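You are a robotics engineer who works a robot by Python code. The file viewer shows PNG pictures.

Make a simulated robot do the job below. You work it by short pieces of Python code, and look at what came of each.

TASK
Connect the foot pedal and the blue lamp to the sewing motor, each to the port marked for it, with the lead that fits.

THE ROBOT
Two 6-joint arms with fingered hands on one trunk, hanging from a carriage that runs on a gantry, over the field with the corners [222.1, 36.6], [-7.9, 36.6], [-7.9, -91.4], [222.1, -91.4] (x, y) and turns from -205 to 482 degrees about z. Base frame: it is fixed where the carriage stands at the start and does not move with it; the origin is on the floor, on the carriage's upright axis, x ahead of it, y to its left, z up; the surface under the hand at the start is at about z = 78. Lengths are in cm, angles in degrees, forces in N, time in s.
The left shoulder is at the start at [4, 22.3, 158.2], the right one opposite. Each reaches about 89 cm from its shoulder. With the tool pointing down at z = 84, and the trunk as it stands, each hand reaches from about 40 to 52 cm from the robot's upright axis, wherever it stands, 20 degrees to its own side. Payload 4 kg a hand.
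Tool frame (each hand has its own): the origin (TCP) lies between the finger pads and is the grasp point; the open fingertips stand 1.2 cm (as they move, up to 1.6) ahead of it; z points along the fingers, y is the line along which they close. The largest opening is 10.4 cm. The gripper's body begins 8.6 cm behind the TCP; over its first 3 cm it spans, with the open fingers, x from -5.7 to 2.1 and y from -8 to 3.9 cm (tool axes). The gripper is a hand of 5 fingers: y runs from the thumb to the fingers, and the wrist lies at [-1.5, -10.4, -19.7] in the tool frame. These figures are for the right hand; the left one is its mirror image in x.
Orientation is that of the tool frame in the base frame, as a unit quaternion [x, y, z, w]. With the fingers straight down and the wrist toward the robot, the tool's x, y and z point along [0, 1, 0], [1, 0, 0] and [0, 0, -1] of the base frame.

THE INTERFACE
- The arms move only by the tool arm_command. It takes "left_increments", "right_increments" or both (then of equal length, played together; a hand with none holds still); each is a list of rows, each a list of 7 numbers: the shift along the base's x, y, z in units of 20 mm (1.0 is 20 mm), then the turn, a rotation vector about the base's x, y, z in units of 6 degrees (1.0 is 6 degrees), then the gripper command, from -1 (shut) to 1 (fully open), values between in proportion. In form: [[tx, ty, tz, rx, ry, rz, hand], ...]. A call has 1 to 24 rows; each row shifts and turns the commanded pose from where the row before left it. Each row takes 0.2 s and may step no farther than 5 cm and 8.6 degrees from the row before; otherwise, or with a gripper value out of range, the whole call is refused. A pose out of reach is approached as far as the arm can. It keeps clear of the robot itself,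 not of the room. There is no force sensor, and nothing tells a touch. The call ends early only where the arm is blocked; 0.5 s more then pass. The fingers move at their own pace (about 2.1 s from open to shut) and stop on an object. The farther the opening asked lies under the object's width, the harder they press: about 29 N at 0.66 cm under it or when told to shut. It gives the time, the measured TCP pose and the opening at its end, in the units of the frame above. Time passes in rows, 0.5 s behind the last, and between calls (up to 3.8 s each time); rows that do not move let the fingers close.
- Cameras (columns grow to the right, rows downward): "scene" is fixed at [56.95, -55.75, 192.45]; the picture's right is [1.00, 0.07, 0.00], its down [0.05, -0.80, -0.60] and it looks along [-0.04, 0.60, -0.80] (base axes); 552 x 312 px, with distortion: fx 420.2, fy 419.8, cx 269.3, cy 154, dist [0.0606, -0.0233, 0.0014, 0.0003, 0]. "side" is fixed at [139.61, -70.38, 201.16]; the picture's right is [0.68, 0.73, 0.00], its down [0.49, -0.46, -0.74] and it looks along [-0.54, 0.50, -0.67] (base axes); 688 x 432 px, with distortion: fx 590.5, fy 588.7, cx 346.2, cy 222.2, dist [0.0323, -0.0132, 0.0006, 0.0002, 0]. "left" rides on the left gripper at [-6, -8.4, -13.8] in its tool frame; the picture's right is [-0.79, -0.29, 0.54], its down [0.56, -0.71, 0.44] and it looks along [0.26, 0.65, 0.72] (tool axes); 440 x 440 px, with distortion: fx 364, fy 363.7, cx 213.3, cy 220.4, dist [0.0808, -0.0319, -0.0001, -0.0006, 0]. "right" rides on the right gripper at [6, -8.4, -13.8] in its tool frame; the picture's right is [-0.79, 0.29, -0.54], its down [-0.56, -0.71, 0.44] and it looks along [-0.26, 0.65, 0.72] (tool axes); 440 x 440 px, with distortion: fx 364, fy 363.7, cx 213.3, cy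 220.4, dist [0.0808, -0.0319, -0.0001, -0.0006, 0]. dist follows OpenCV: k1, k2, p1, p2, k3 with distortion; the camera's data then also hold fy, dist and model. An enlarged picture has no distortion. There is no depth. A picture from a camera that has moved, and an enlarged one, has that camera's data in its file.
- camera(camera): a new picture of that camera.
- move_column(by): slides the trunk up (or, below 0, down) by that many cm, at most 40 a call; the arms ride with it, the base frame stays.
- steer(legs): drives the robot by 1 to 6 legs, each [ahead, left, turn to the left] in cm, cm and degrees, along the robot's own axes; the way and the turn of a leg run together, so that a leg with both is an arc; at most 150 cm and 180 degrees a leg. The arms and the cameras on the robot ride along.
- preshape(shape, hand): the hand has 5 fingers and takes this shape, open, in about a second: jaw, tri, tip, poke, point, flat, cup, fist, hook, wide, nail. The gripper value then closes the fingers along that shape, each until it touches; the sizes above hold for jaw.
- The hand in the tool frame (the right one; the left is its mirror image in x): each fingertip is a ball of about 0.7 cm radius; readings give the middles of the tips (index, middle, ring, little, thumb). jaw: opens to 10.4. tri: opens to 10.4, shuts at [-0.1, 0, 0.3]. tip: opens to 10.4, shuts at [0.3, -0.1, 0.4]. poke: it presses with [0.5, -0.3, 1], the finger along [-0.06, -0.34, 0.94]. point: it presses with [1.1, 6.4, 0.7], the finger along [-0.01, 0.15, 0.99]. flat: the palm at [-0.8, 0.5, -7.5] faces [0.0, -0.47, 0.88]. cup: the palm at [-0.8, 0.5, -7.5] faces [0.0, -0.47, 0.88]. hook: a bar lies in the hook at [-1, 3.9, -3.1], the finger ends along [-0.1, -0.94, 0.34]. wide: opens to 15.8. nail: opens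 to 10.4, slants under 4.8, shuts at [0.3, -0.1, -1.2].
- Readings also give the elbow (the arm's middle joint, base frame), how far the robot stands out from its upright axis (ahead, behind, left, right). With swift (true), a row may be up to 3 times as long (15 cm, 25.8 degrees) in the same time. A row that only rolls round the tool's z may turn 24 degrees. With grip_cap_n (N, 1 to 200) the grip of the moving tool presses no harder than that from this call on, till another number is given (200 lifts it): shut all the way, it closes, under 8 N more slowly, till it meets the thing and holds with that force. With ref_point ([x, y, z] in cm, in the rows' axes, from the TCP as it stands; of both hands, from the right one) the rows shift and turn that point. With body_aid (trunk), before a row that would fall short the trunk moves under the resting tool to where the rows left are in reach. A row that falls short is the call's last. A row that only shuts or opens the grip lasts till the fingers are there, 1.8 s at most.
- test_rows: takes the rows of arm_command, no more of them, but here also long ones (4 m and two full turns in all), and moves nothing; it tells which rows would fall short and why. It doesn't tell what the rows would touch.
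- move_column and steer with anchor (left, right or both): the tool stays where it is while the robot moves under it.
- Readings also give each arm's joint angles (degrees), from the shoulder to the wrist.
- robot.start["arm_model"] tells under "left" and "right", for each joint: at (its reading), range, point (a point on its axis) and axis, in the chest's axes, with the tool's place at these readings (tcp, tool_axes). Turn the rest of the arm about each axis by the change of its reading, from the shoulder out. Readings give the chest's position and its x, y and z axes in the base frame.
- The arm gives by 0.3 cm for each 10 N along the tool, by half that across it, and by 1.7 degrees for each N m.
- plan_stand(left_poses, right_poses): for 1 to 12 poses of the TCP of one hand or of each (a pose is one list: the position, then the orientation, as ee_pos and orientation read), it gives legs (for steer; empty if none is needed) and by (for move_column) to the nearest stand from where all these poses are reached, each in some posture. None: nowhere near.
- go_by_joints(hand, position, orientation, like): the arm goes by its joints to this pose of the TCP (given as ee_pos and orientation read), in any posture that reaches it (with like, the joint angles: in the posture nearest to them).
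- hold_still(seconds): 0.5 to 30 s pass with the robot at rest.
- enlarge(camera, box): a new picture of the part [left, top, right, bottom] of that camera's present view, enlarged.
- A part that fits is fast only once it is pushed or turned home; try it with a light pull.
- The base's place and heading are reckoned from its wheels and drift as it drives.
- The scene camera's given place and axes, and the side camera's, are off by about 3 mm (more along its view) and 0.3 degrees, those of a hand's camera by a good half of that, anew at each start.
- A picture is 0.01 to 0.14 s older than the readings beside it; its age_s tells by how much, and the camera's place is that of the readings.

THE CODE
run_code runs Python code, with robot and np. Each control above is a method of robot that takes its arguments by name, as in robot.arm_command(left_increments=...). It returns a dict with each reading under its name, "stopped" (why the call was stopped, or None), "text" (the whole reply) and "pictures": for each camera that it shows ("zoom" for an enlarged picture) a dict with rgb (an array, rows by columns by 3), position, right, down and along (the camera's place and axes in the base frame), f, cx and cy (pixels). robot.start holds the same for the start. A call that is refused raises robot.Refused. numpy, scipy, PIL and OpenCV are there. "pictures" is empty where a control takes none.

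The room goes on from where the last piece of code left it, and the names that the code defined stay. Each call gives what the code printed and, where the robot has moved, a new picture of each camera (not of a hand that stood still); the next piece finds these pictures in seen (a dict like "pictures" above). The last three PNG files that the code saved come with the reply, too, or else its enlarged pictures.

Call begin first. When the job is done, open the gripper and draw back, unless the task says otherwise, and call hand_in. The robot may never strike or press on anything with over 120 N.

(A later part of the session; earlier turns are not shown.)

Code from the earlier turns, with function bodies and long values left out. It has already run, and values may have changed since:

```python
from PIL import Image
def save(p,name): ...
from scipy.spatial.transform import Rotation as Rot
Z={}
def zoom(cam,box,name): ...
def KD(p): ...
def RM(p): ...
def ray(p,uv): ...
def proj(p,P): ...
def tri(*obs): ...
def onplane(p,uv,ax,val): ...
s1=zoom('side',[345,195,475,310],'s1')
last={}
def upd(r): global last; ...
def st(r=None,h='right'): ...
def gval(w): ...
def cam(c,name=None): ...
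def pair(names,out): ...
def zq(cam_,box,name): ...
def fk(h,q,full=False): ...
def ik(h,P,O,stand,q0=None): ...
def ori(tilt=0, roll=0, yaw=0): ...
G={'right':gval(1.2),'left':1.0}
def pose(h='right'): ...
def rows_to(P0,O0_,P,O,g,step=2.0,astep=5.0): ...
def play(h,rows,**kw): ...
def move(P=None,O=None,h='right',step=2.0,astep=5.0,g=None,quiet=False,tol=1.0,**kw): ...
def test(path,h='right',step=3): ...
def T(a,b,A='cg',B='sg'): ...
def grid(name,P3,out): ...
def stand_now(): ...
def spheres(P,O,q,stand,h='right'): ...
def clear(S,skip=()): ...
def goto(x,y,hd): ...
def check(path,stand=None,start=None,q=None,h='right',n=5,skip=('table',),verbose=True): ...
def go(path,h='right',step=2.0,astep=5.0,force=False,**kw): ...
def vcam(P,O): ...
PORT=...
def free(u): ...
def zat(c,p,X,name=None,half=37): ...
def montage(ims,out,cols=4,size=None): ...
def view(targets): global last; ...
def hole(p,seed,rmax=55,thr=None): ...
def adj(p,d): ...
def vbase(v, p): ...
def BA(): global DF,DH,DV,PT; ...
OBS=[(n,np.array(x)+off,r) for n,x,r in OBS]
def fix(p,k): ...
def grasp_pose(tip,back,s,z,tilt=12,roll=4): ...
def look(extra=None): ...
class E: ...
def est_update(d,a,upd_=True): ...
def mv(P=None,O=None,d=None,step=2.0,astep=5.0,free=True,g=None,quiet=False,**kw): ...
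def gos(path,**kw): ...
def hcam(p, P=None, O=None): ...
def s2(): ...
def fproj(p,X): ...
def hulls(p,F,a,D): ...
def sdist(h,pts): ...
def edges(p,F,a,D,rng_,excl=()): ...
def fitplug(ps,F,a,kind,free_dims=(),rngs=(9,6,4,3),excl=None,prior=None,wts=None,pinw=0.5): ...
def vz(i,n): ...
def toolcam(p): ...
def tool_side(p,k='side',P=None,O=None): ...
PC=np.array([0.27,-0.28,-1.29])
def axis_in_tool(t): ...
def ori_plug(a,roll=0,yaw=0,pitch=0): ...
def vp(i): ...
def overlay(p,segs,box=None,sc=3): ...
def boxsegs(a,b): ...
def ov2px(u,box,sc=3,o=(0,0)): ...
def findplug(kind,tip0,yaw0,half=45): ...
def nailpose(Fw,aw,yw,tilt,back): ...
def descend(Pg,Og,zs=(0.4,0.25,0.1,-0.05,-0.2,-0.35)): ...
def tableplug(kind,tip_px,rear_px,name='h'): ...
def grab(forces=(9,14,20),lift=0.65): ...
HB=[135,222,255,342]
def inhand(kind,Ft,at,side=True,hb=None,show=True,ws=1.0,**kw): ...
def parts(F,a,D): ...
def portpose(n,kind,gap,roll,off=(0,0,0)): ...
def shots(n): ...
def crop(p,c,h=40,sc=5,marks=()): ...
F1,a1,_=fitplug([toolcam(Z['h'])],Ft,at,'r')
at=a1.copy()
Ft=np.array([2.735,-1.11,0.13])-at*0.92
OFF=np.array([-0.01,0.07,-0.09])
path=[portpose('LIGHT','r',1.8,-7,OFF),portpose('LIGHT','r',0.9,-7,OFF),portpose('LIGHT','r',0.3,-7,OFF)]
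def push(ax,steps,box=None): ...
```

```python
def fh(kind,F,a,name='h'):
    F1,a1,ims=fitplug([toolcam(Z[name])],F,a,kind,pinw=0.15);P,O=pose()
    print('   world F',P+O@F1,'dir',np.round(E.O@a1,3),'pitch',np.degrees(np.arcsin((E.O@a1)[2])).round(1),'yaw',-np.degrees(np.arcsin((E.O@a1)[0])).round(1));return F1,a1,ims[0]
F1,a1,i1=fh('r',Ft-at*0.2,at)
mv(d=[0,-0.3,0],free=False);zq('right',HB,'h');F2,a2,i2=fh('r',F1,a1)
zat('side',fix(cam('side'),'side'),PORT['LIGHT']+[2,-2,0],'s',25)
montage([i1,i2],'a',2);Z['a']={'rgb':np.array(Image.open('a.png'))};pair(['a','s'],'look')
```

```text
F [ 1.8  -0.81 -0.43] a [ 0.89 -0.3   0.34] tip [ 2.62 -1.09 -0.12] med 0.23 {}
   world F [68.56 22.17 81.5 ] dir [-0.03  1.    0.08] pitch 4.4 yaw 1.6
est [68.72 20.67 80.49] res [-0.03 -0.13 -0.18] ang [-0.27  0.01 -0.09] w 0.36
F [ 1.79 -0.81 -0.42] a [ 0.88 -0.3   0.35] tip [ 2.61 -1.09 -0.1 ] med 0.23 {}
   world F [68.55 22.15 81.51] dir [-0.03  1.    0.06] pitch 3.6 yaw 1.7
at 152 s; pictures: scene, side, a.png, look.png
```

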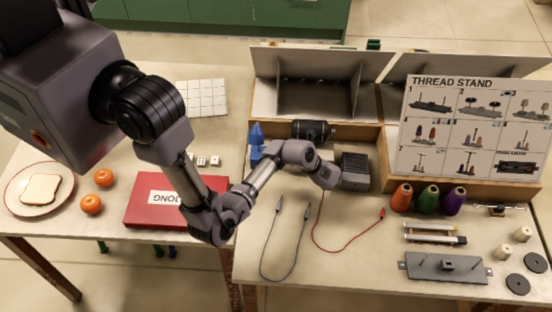

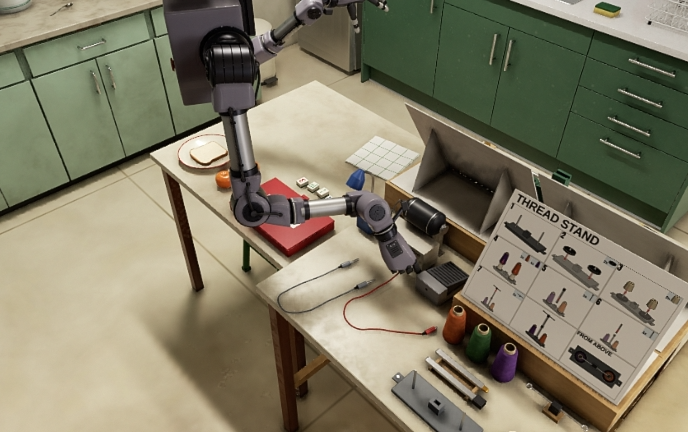

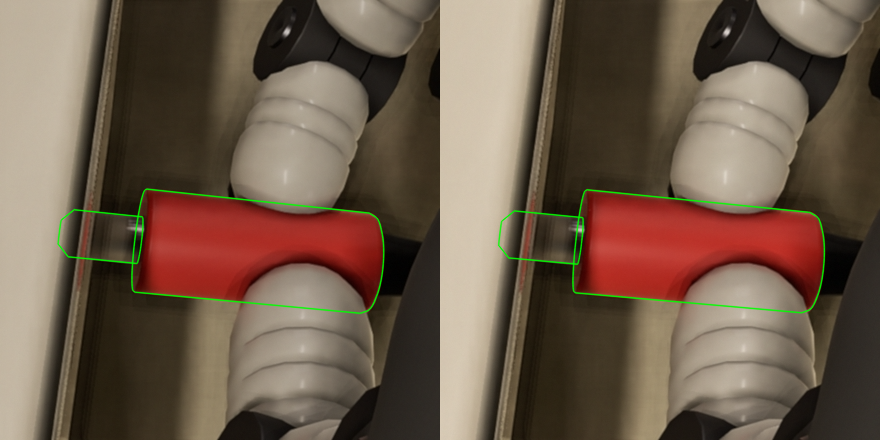

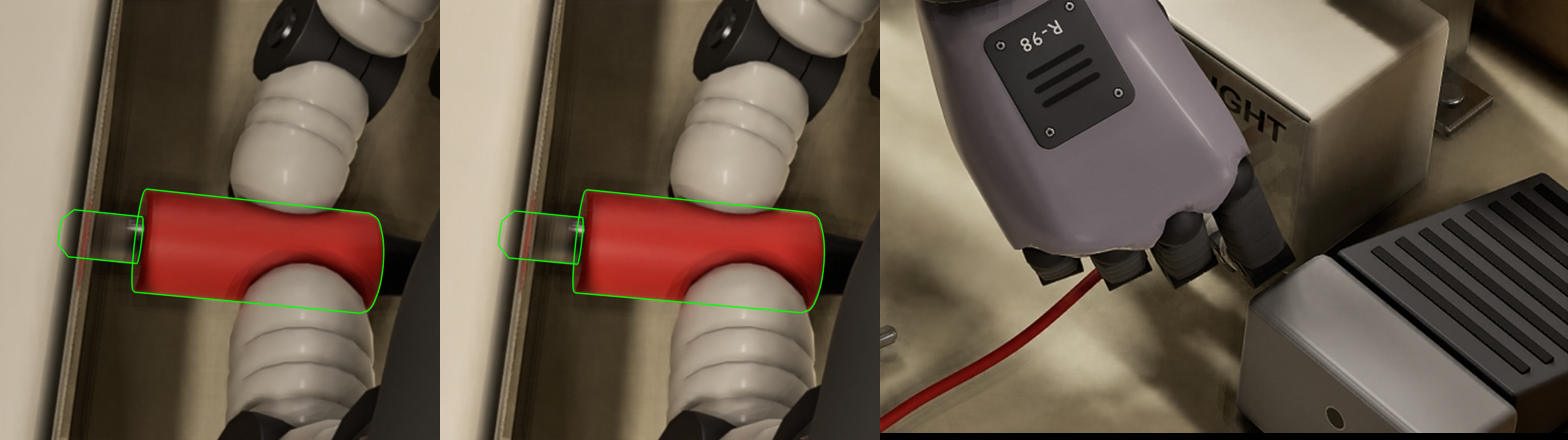

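```python
ims=[]
for d in [[-0.05,0,0.2],[0,0.2,0.02],[0,0.2,0.02],[0,0.2,0]]:
    mv(d=d,free=False,step=0.2);zq('right',HB,'h');F1,a1,i1=fh('r',F1,a1);ims.append(i1)
montage(ims,'look',3)
```

```text
est [68.67 20.67 80.69] res [ 0.01 -0.28 -0.23] ang [-0.27  0.01 -0.09] w 0.37
F [ 1.78 -0.73 -0.27] a [ 0.87 -0.26  0.42] tip [ 2.58 -0.96  0.12] med 0.25 {}
   world F [68.6  22.03 81.49] dir [ 0.    1.   -0.01] pitch -0.7 yaw -0.2
est [68.67 20.87 80.71] res [ 0.   -0.47 -0.29] ang [-0.27  0.01 -0.09] w 0.37
F [ 1.78 -0.72 -0.27] a [ 0.87 -0.26  0.42] tip [ 2.59 -0.95  0.12] med 0.26 {}
   world F [68.6  22.04 81.45] dir [ 0.01  1.   -0.01] pitch -0.6 yaw -0.4
est [68.67 21.07 80.73] res [-0.05 -0.59 -0.16] ang [-0.34  0.1  -0.07] w 0.37
F [ 1.76 -0.73 -0.27] a [ 0.87 -0.26  0.42] tip [ 2.56 -0.97  0.12] med 0.25 {}
   world F [68.53 22.11 81.6 ] dir [-0.    1.   -0.01] pitch -0.8 yaw 0.1
est [68.67 21.27 80.73] res [-0.06 -0.69 -0.16] ang [-0.34  0.1  -0.07] w 0.37
F [ 1.77 -0.71 -0.32] a [ 0.88 -0.24  0.42] tip [ 2.58 -0.93  0.06] med 0.44 {}
   world F [68.55 22.19 81.64] dir [ 0.02  1.   -0.01] pitch -0.5 yaw -1.1
at 154 s; pictures: scene, side, look.png
```

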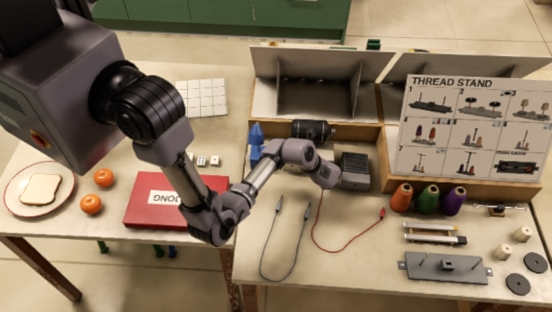

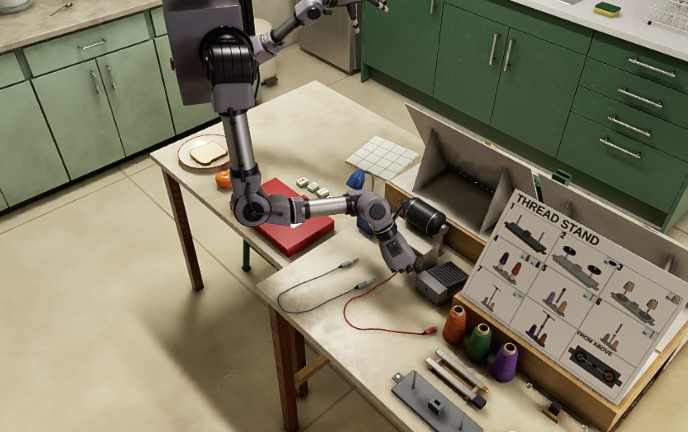

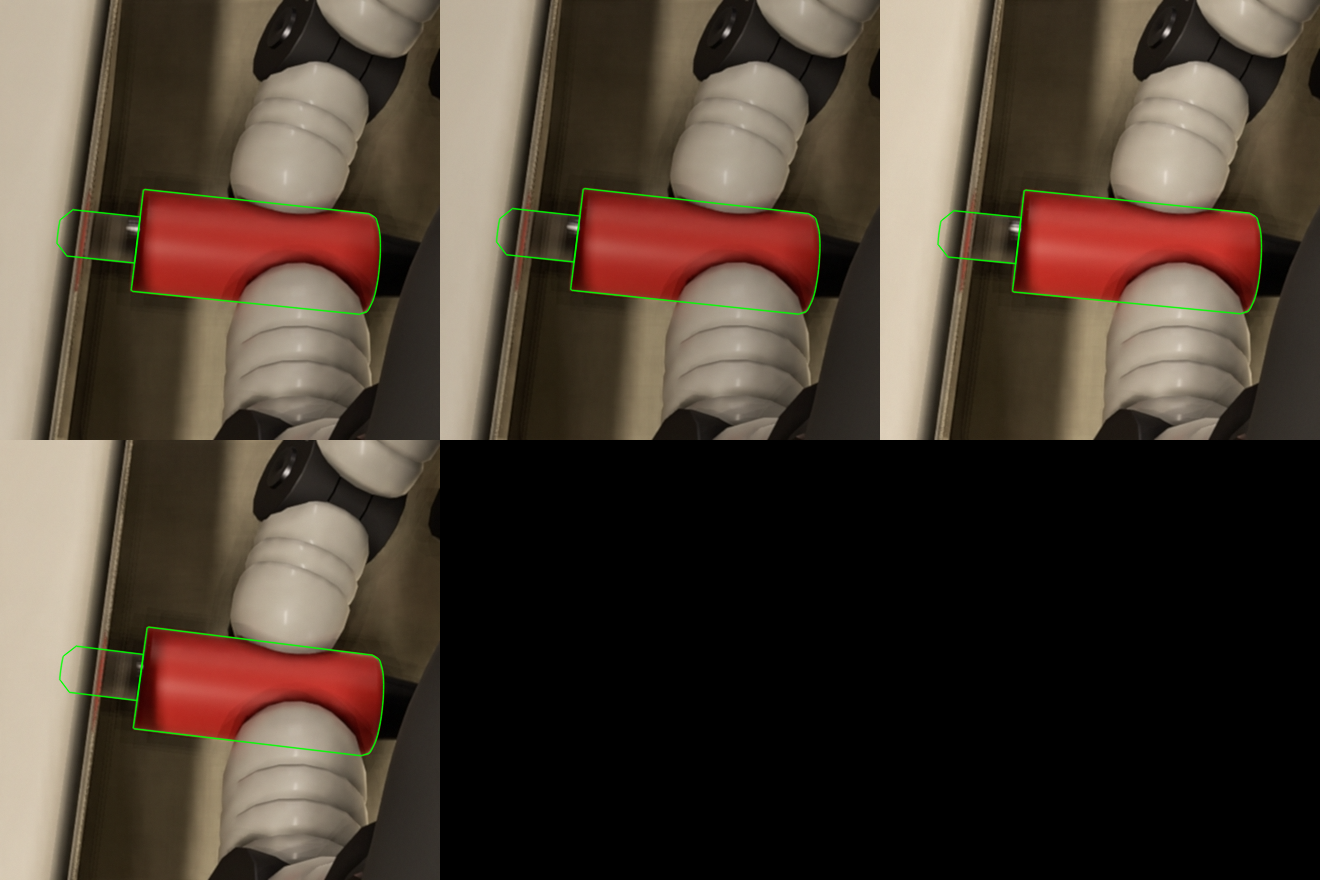

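```python
zq('scene',[235,115,385,200],'a');zq('side',[335,160,485,310],'b');pair(['a','b'],'look')
print(last['text'])
zq('side',[345,195,475,310],'s1b');montage([s1,Z['s1b']],'look2',2)
```

```text
clock: 154.2
left_ee_pos: [5.17, 66.72, 118.0]
left_orientation: [0.231, 0.925, 0.292, 0.074]
left_gripper_width: 10.39
left_shape: jaw
left_fingertips: [[-1.08, 5.74, 0.29], [1.08, 5.94, 0.48], [3.15, 5.85, 0.02], [5.48, 5.41, -1.72], [-0.09, -5.97, 0.18]]
left_joint angles: [9.1, 29.5, 0.0, 130.2, 14.2, -64.7, 20.7]
left_elbow: [-19.22, 30.77, 106.99]
right_ee_pos: [68.61, 20.58, 80.57]
right_orientation: [0.791, 0.574, 0.085, -0.194]
right_gripper_width: 0.37
right_shape: nail
right_fingertips: [[0.65, 0.72, -1.15], [-1.06, -0.25, -5.9], [-2.62, -0.5, -6.64], [-4.33, -0.7, -7.1], [0.02, -1.22, -1.33]]
right_joint angles: [-5.7, 16.2, 0.0, 91.6, -7.6, -64.2, 93.7]
right_elbow: [39.93, -10.35, 102.88]
right joints allow a turn about the tool's z of: [100.0, -70.0]
trunk travel left (down, up): [-53.3, 26.7]
robot x, y, heading: [10.31, 1.88, 62.0]
stands out: [60.9, 9.4, 46.5, 49.5]
chest position: [9.98, 1.63, 136.14]
chest axes: [[0.4714, 0.8819, -0.0015], [-0.8819, 0.4714, -0.0007], [0.0001, 0.0016, 1.0]]
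at 154 s; pictures: look.png, look2.png
```

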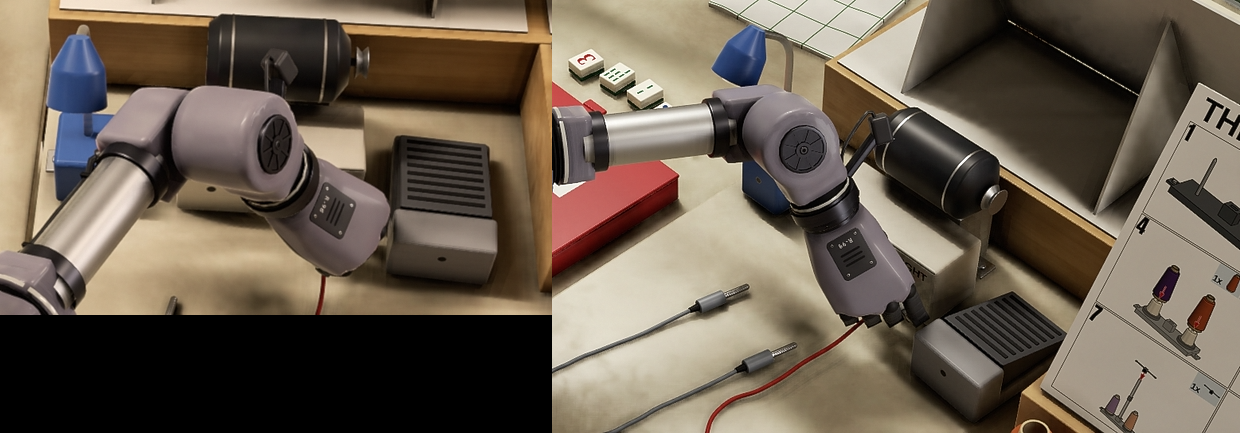

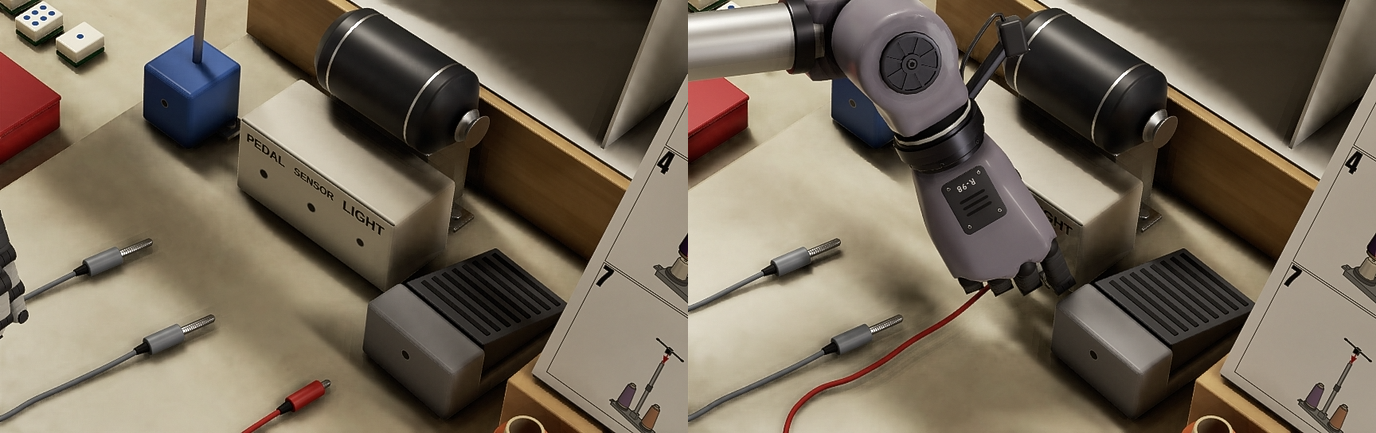

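```python
def mv(P=None,O=None,d=None,step=2.0,astep=5.0,free=True,g=None,quiet=False,lag=0.9,**kw):
    if d is not None:P=E.P+np.array(d,float)
    P=E.P.copy() if P is None else np.array(P,float);O=E.O.copy() if O is None else O
    if g is not None:G['right']=g
    dist=np.linalg.norm(P-E.P);ang=np.degrees(np.linalg.norm(Rot.from_matrix(O@E.O.T).as_rotvec()))
    r=play('right',rows_to(E.P,E.O,P,O,G['right'],step,astep),**kw)
    E.P,E.O=P,O;res,ra=est_update(dist,ang,free)
    if not quiet: print('est',E.P,'res',res,'ang',ra,'w',r['right_gripper_width'])
    if r['stopped'] or np.linalg.norm(res)>lag or np.linalg.norm(ra)>4:
        print(r['text']);raise RuntimeError('short')
    return r
ims=[]
for d in [[0,0.2,0],[0,0.2,0]]:
    mv(d=d,free=False,step=0.2,lag=1.3);zq('right',HB,'h');F1,a1,i1=fh('r',F1,a1);ims.append(Z['h'])
montage(ims,'look',3)
```

```text
est [68.67 21.47 80.73] res [-0.03 -0.47 -0.16] ang [-0.27  0.01 -0.09] w 0.4
F [ 1.79 -0.8  -0.45] a [ 0.87 -0.25  0.42] tip [ 2.59 -1.03 -0.06] med 0.27 {}
   world F [68.51 22.59 81.78] dir [ 0.01  1.   -0.02] pitch -1.0 yaw -0.8
est [68.67 21.67 80.73] res [-0.04 -0.7  -0.13] ang [-0.24  0.18 -0.15] w 0.4
F [ 1.79 -0.77 -0.45] a [ 0.88 -0.24  0.41] tip [ 2.6  -0.99 -0.07] med 0.24 {}
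   world F [68.53 22.56 81.81] dir [ 0.03  1.   -0.  ] pitch -0.0 yaw -1.4
at 155 s; pictures: scene, right, side, look.png
```

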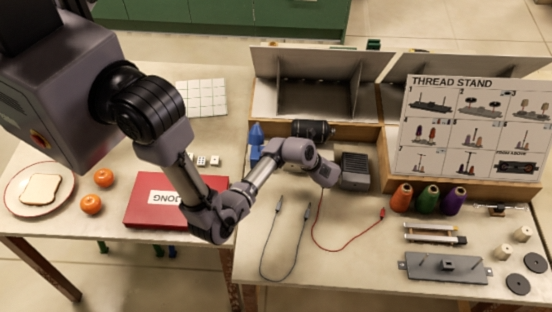

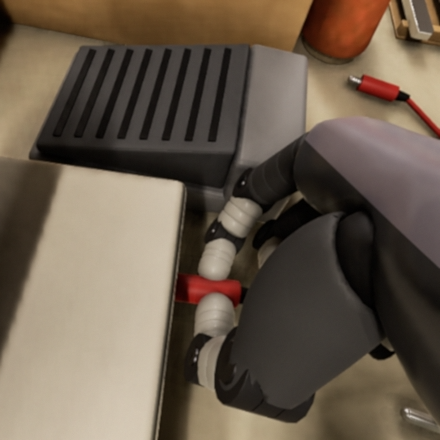

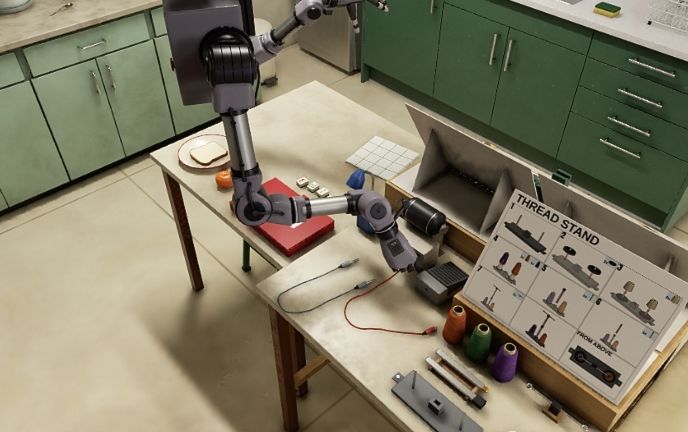

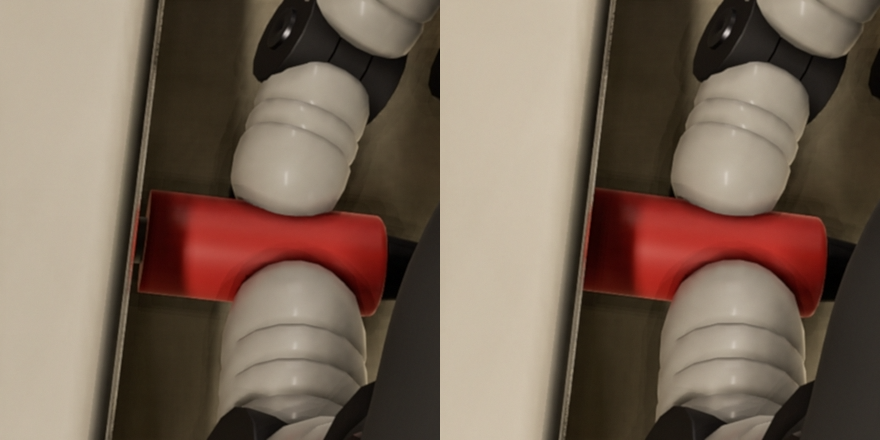

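```python
ims=[]
for d in [[0,0.2,0],[0,-0.4,-0.05],[0,-0.3,-0.05],[0,-0.2,0],[0,-0.15,0]]:
    mv(d=d,free=False,step=0.2,lag=1.3);zq('right',HB,'h');ims.append(Z['h'])
montage(ims,'look',3)
```

```text
est [68.67 21.87 80.73] res [-0.01 -0.87 -0.09] ang [-0.41  0.19 -0.05] w 0.4
est [68.67 21.47 80.68] res [ 0.   -0.48 -0.04] ang [-0.18  0.07 -0.08] w 0.4
est [68.67 21.17 80.63] res [ 0.   -0.22 -0.  ] ang [0.03 0.16 0.16] w 0.4
est [68.67 20.97 80.63] res [-0.01 -0.12  0.06] ang [0.03 0.16 0.16] w 0.38
est [68.67 20.82 80.63] res [-0.09 -0.   -0.01] ang [0.03 0.16 0.16] w 0.35
at 158 s; pictures: scene, side, look.png
```

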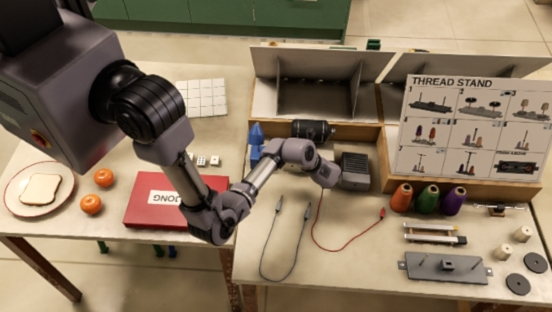

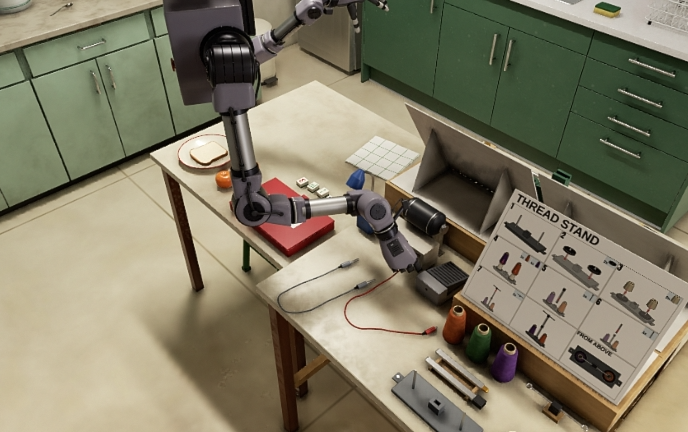

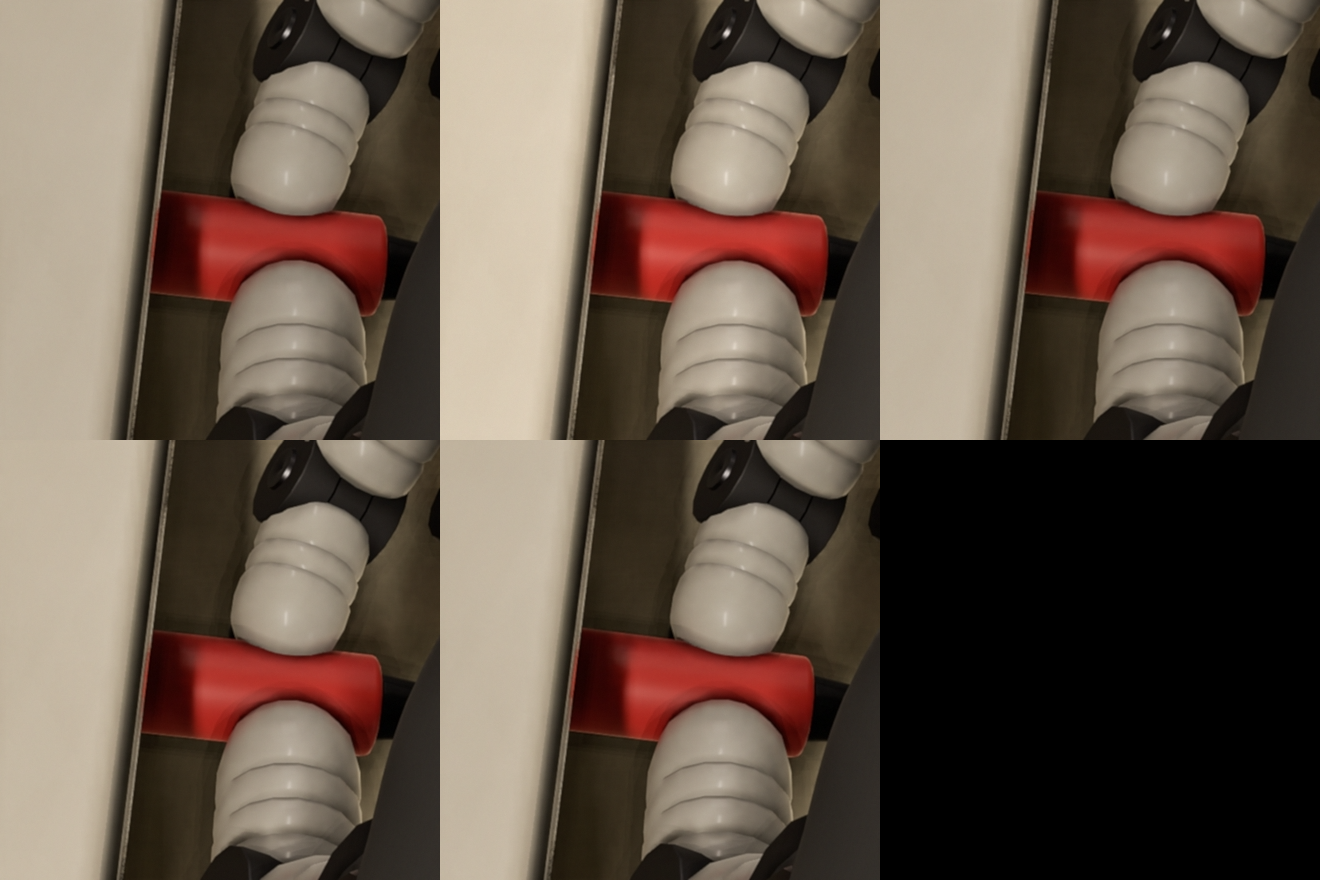

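```python
ims=[]
for d in [[0,-0.25,0],[0,0.45,0]]:
    mv(d=d,free=False,step=0.2,lag=1.3);ims.append(zq('right',HB,'h'))
mv(d=[0,-0.15,0],free=False)
mv(g=gval(1.9),free=False);mv(free=False);ims.append(zq('right',HB,'h'));s2()
montage(ims,'look',3)
```

```text
est [68.67 20.57 80.63] res [-0.15  0.13  0.06] ang [0.11 0.2  0.26] w 0.37
est [68.67 21.02 80.63] res [-0.14 -0.3   0.03] ang [-0.16  0.06 -0.02] w 0.37
est [68.67 20.87 80.63] res [-0.14 -0.15  0.04] ang [-0.07  0.13 -0.01] w 0.37
est [68.67 20.87 80.63] res [-0.07 -0.04  0.02] ang [ 0.06 -0.05 -0.05] w 1.99
est [68.67 20.87 80.63] res [-0.07 -0.04  0.03] ang [ 0.06 -0.05 -0.05] w 1.99
   w 1.99 [0.65, 1.57, -1.19] [0.1, -1.69, -1.41]
at 162 s; pictures: scene, right, side, look.png
```

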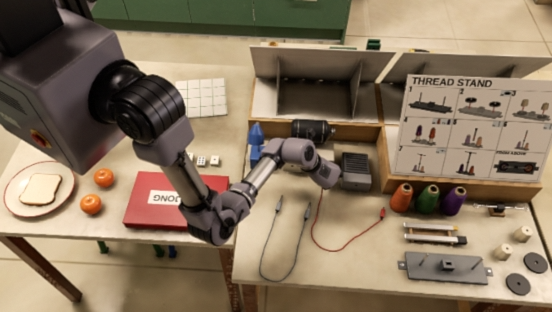

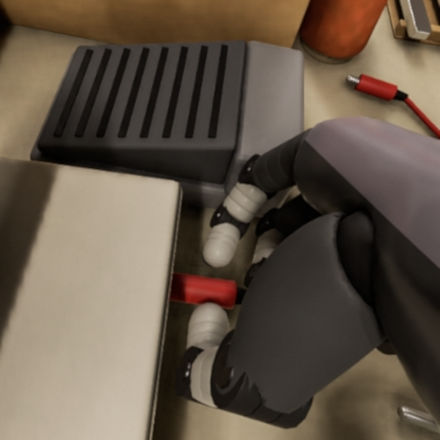

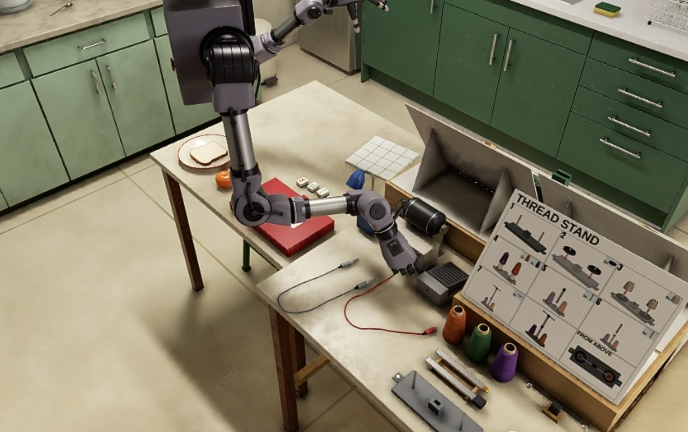

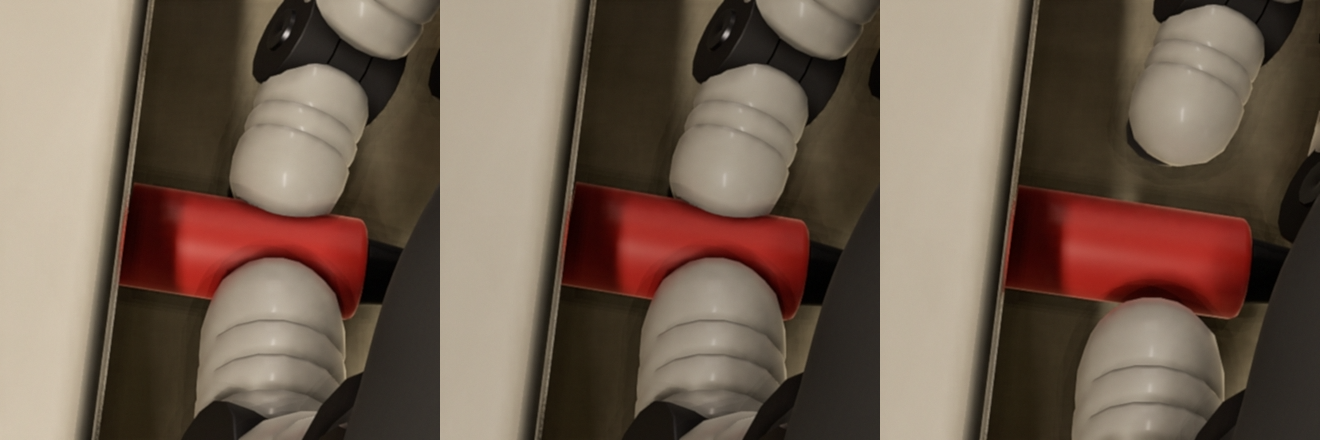

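```python
path=[(E.P+[0,-0.8,2.2],E.O),(E.P+[-1,-7,4],E.O),(np.array([66,6,85.]),ori_plug(axis_in_tool(26),0,-5))]
check(path);gos(path,step=1,astep=4)
zq('side',[375,235,455,290],'a');zq('scene',[262,185,412,270],'b');pair(['a','b'],'look')
```

```text
[68.67 20.07 82.83] q [ -7.  19.   0.  97.  -5. -68.  94.] e 0.0 margin 40 minq2 17 min|q6| 65 [('pedal', (0.5, 8)), ('mbox', (0.8, 14)), ('pedalP', (1.1, 8))]
[67.67 13.87 84.63] q [-20.  28.   0. 108.  -0. -67. 101.] e 0.0 margin 36 minq2 20 min|q6| 67 [('pedal', (1.5, 8)), ('mbox', (2.8, 14)), ('lamp', (2.9, 16))]
[66.  6. 85.] q [-37.  32.   0. 113. -14. -61. 123.] e 0.0 margin 29 minq2 29 min|q6| 61 [('pedal', (6.0, 15)), ('lamp', (7.3, 16)), ('pedalP', (9.1, 15))]
every row is in reach
est [68.62 20.08 82.82] res [-0.11  0.02 -0.02] ang [ 0.06 -0.05 -0.05] w 1.99
est [67.66 13.83 84.72] res [-0.01 -0.08  0.18] ang [ 0.06 -0.05 -0.05] w 1.99
est [66.06  5.97 84.93] res [ 0.09 -0.04 -0.1 ] ang [ 0.2  -0.16  0.2 ] w 1.99
at 167 s; pictures: scene, right, side, look.png
```

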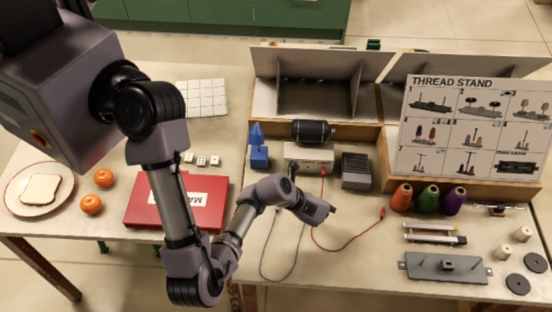

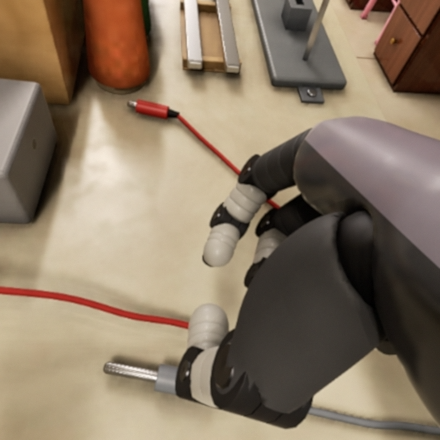

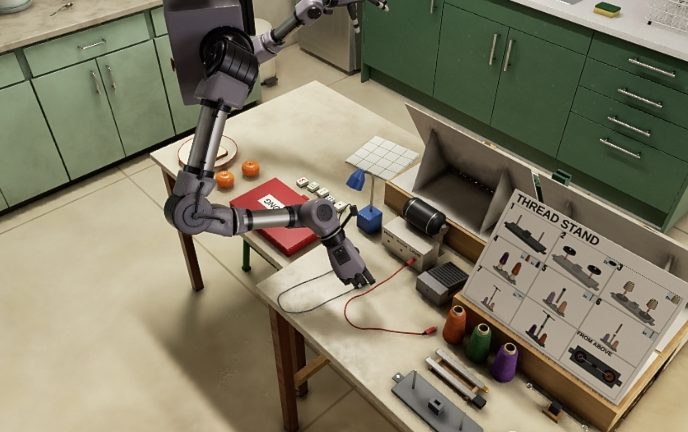

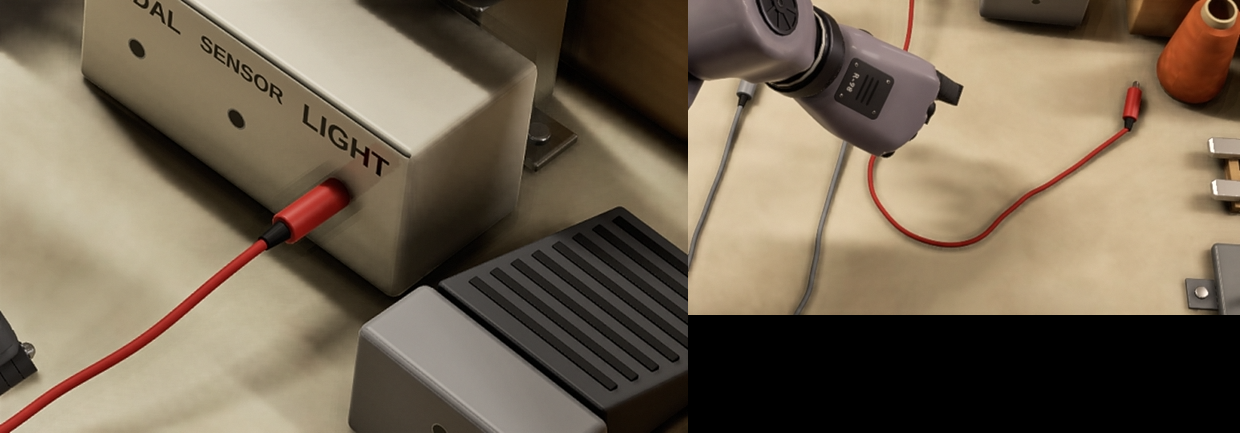

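```python
OBS+=[('redplug',np.array([68.56,y,81.65]),0.65) for y in (22,21,20,19)]
aw=PT['g1tip']-PT['g1rear'];aw[2]=0;aw/=np.linalg.norm(aw);yw=-np.degrees(np.arctan2(aw[0],aw[1]));Fw=np.array([55.21,10.28,78.78])
Pg,Og=nailpose(Fw,aw,yw,26,1.9);print(Pg,yw)
path=[(Pg+[1.5,0,6],Og),(Pg+[0,0,2.5],Og),(Pg,Og)];check(path);test(path)
```

```text
[55.08  8.62 77.49] -12.613623493474112
[56.58  8.62 83.49] q [-33.   4.   0. 115. -34. -65. 114.] e 0.0 margin 27 minq2 4 min|q6| 62 [('lamp', (3.2, 0)), ('mahj', (11.7, 13)), ('lbase', (12.2, 14))]
[55.08  8.62 79.99] q [-33.   1.   0. 108. -38. -59. 118.] e 0.0 margin 24 minq2 1 min|q6| 59 [('lamp', (2.7, 0)), ('mahj', (8.7, 4)), ('lbase', (12.0, 14))]
[55.08  8.62 77.49] q [-32.   1.   0. 102. -40. -55. 121.] e 0.0 margin 24 minq2 1 min|q6| 55 [('lamp', (2.9, 0)), ('mahj', (6.2, 16)), ('lbase', (12.0, 14))]
every row is in reach
at 167 s; pictures: scene, side
```

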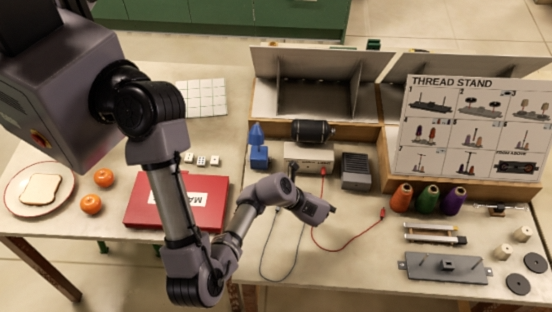

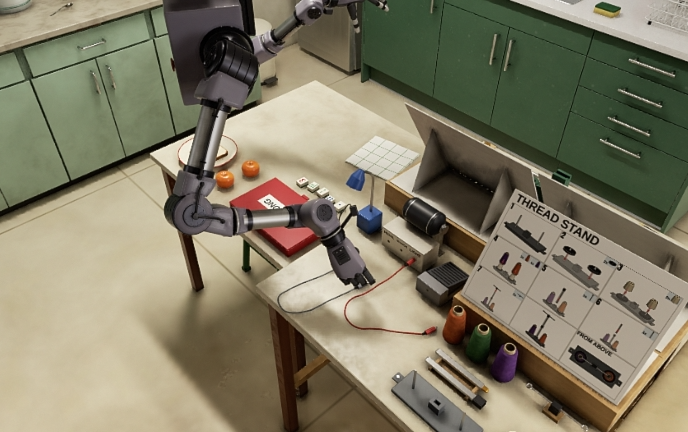

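```python
G['right']=gval(2.7)
gos(path[:2],step=1.5,astep=4)
findplug('g',Fw+aw*2.96,yw,75);save(Z['h'],'look.png');s2()
```

```text
every row is in reach
est [56.5   8.63 83.49] res [-0.12  0.02  0.  ] ang [-0.13 -0.11  0.04] w 2.69
est [55.12  8.63 79.99] res [0.09 0.01 0.  ] ang [ 0.08 -0.02  0.14] w 2.69
   w 2.69 [0.83, 2.07, -1.13] [0.08, -2.15, -1.33]
at 170 s; pictures: scene, right, side, look.png
```

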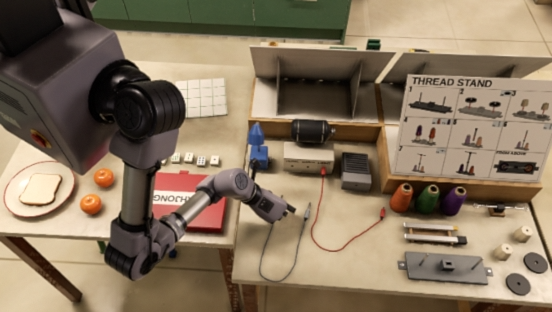

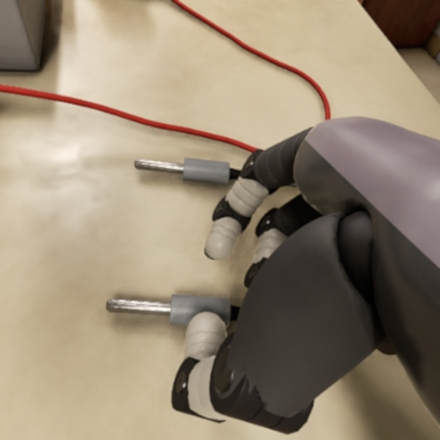

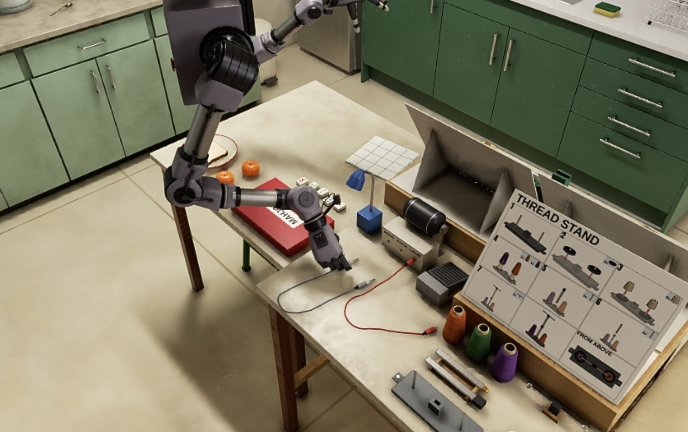

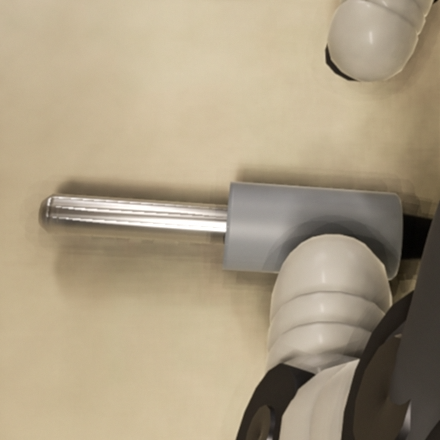

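```python
Fw,aw,yw,ims=tableplug('g',(40,214),(398,237))
Pg,Og=nailpose(Fw,aw,yw,26,1.95);print(Pg)
gos([(Pg+[0,0,0.7],Og)],step=1,astep=3)
descend(Pg,Og,(0.3,0.1,-0.07))
HB=[92,210,252,370]
montage([ims[0],zq('right',HB,'h')],'look',2)
```

```text
F [55.22 10.27 78.77] a [ 0.23  0.97 -0.  ] tip [55.89 13.15 78.77] med 0.01 {}
yaw -13.104990195125414
[55.06  8.57 77.49]
every row is in reach
est [55.04  8.58 78.15] res [-0.05  0.04 -0.12] ang [-0.04 -0.14  0.17] w 2.69
est [55.06  8.57 77.79] res [ 0.13 -0.09  0.  ] ang [-0.09 -0.04  0.19] w 2.69
   w 2.69 [0.83, 2.07, -1.13] [0.08, -2.15, -1.33]
est [55.06  8.57 77.59] res [ 0.16 -0.02  0.  ] ang [-0.09 -0.04  0.19] w 2.7
   w 2.7 [0.83, 2.07, -1.13] [0.08, -2.15, -1.33]
est [55.06  8.57 77.42] res [ 0.13 -0.06  0.08] ang [-0.14 -0.19  0.15] w 2.71
   w 2.71 [0.85, 1.96, -1.29] [0.08, -2.15, -1.33]
at 172 s; pictures: scene, right, side, look.png
```

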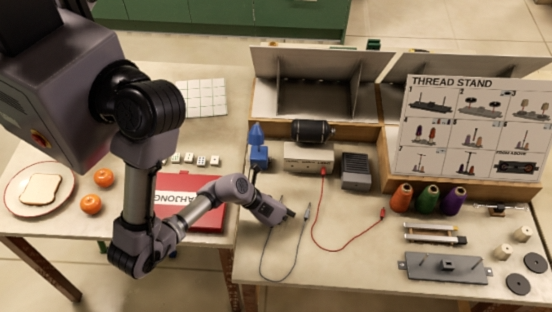

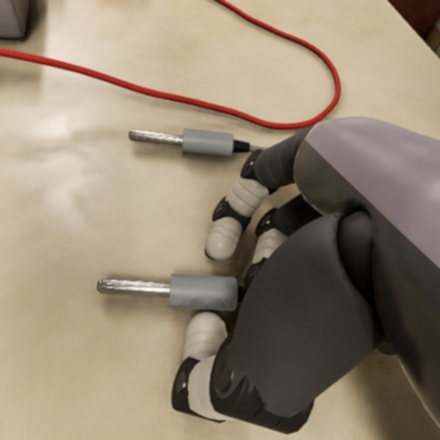

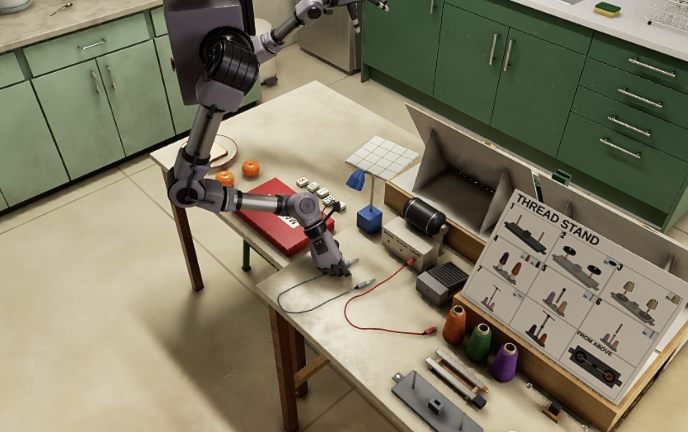

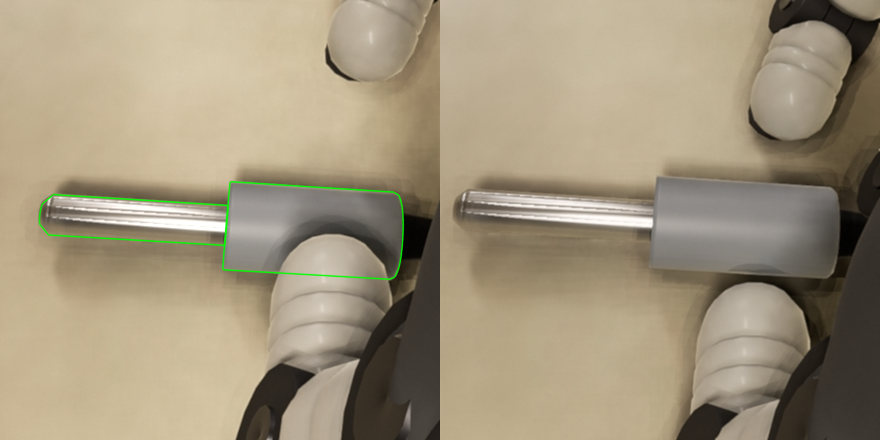

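```python
HB=[88,210,248,370]
grab((9,13,18))
```

```text
est [55.06  8.57 77.42] res [ 0.12 -0.04  0.08] ang [ 0.01 -0.27  0.31] w 1.75
   w 1.75 [0.74, 1.32, -1.16] [0.12, -1.67, -1.33]
est [55.06  8.57 77.42] res [ 0.11 -0.05  0.03] ang [-0.04 -0.1   0.02] w 1.09
   w 1.09 [0.78, 0.93, -1.29] [0.12, -1.55, -1.37]
est [55.06  8.57 78.07] res [ 0.2   0.01 -0.03] ang [0.   0.01 0.21] w 0.96
   w 0.96 [0.78, 0.93, -1.29] [0.02, -1.56, -1.29]
est [55.06  8.57 78.07] res [ 0.22  0.01 -0.01] ang [-0.07 -0.02  0.09] w 0.85
est [55.06  8.57 78.07] res [ 0.22  0.01 -0.01] ang [-0.07 -0.02  0.09] w 0.84
   w 0.84 [0.78, 0.93, -1.29] [0.17, -1.54, -1.2]
est [55.06  8.57 78.07] res [ 0.22  0.01 -0.01] ang [-0.07 -0.02  0.09] w 0.91
est [55.06  8.57 78.07] res [ 0.22  0.02 -0.01] ang [-0.07 -0.02  0.09] w 0.84
   w 0.84 [0.78, 0.93, -1.29] [-0.11, -1.36, -1.32]
est [55.06  8.57 78.07] res [ 0.22  0.01 -0.01] ang [-0.07 -0.02  0.09] w 0.78
est [55.06  8.57 78.07] res [ 0.22  0.01 -0.01] ang [-0.07 -0.02  0.09] w 0.77
   w 0.77 [0.68, 0.77, -1.23] [-0.11, -1.36, -1.32]
at 177 s; pictures: scene, right, side, look.png
```

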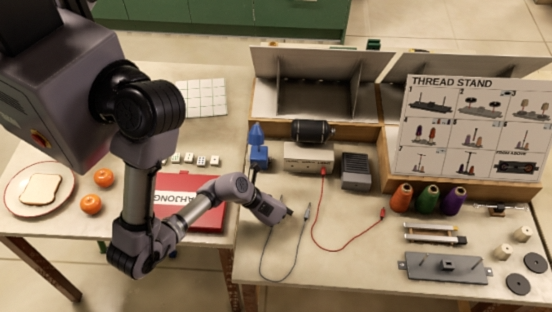

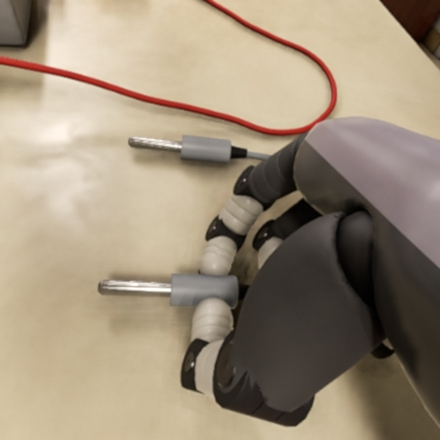

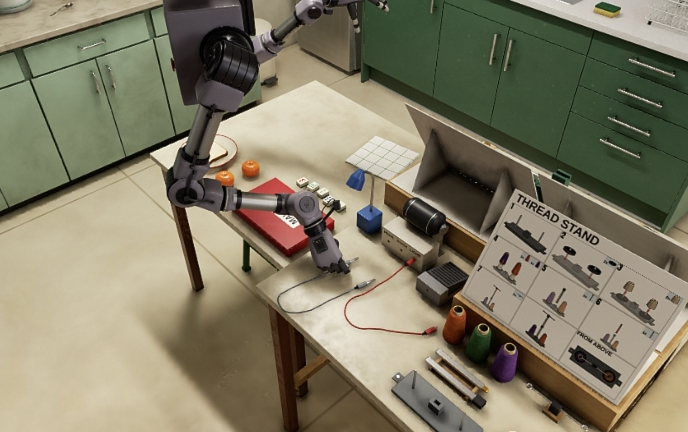

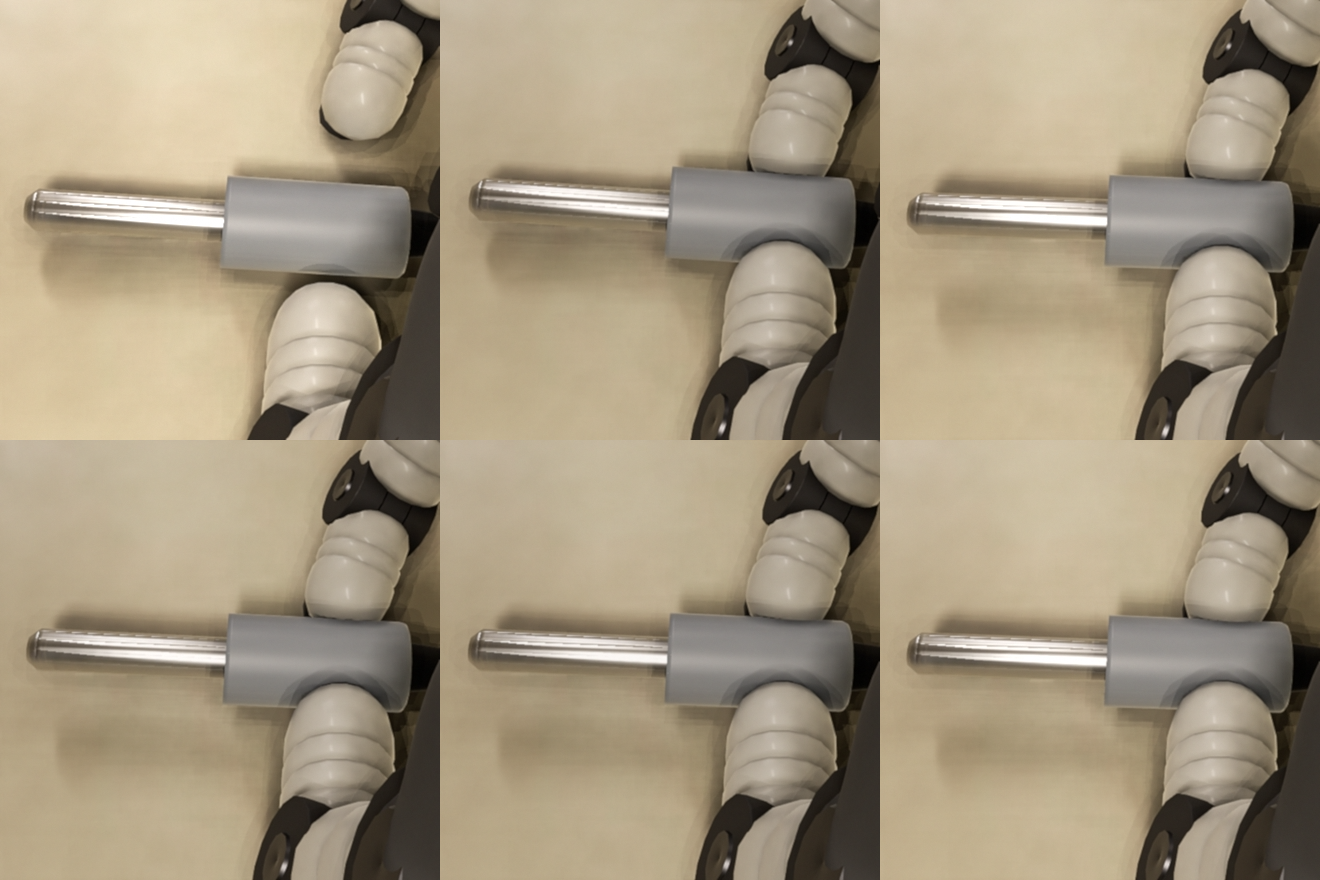

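```python
at=axis_in_tool(26);p=toolcam(Z['h']);o,d=ray(p,(227,222));Ft=PC+at*1.8;Ft=o+d*((Ft-o)@d)
o,d=ray(p,(29,211));Tt=Ft+at*2.96;Tt=o+d*((Tt-o)@d);at=(Tt-Ft)/np.linalg.norm(Tt-Ft)
Ft,at,_=fitplug([p],Ft,at,'g',pinw=0.3)
path=[(E.P+[0.5,0,2],E.O),portpose('PEDAL','g',7,0)]
check(path+[portpose('PEDAL','g',5,-40),portpose('PEDAL','g',0,-40),portpose('PEDAL','g',-3,-40)]);gos(path,step=1,astep=3)
Ft,at=inhand('g',Ft,at,pinw=0.3)
```

```text
F [ 1.82 -0.89 -0.31] a [ 0.84 -0.31  0.45] tip [ 4.31 -1.8   1.01] med 0.3 {}
[55.56  8.57 80.07] q [-33.   2.   0. 108. -38. -59. 119.] e 0.0 margin 24 minq2 1 min|q6| 57 [('lamp', (2.8, 0)), ('mahj', (7.2, 16)), ('lbase', (12.0, 14))]
[58.82 10.86 80.58] q [-31.  10.   0. 107. -27. -54. 109.] e 0.0 margin 26 minq2 3 min|q6| 54 [('lamp', (2.7, 0)), ('mahj', (9.0, 16)), ('redplug', (10.1, 15))]
[58.02 12.86 80.68] q [-21.  32.   0. 109.  35. -76. 103.] e 0.0 margin 32 minq2 14 min|q6| 61 [('lamp', (3.9, 0)), ('redplug', (8.3, 8)), ('mbox', (8.6, 14))]
[58.02 17.86 80.68] q [-12.  24.   0. 104.  29. -83.  99.] e 0.0 margin 32 minq2 24 min|q6| 78 [('mbox', (3.6, 14)), ('lamp', (4.5, 16)), ('redplug', (4.9, 8))]
[58.03 20.86 80.68] q [ -7.  20.   0. 101.  26. -85.  97.] e 0.0 margin 30 minq2 20 min|q6| 83 [('mbox', (0.6, 14)), ('lamp', (3.1, 16)), ('redplug', (4.1, 8))]
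every row is in reach
est [55.61  8.53 80.14] res [ 0.13 -0.1   0.18] ang [-0.19 -0.06  0.02] w 0.77
est [58.89 10.82 80.54] res [ 0.13 -0.07 -0.08] ang [ 0.32  0.25 -0.23] w 0.77
hand only:F [ 1.79 -0.82 -0.22] a [ 0.85 -0.32  0.41] tip [ 4.31 -1.77  1.  ] med 0.3 {}
both     :F [ 1.85 -0.91 -0.34] a [ 0.85 -0.31  0.43] tip [ 4.35 -1.81  0.95] med 0.49 {}
world tip [58.64 15.46 81.79] dir [0.01 1.   0.02] w 0.77
at 180 s; pictures: scene, right, side, look.png
```

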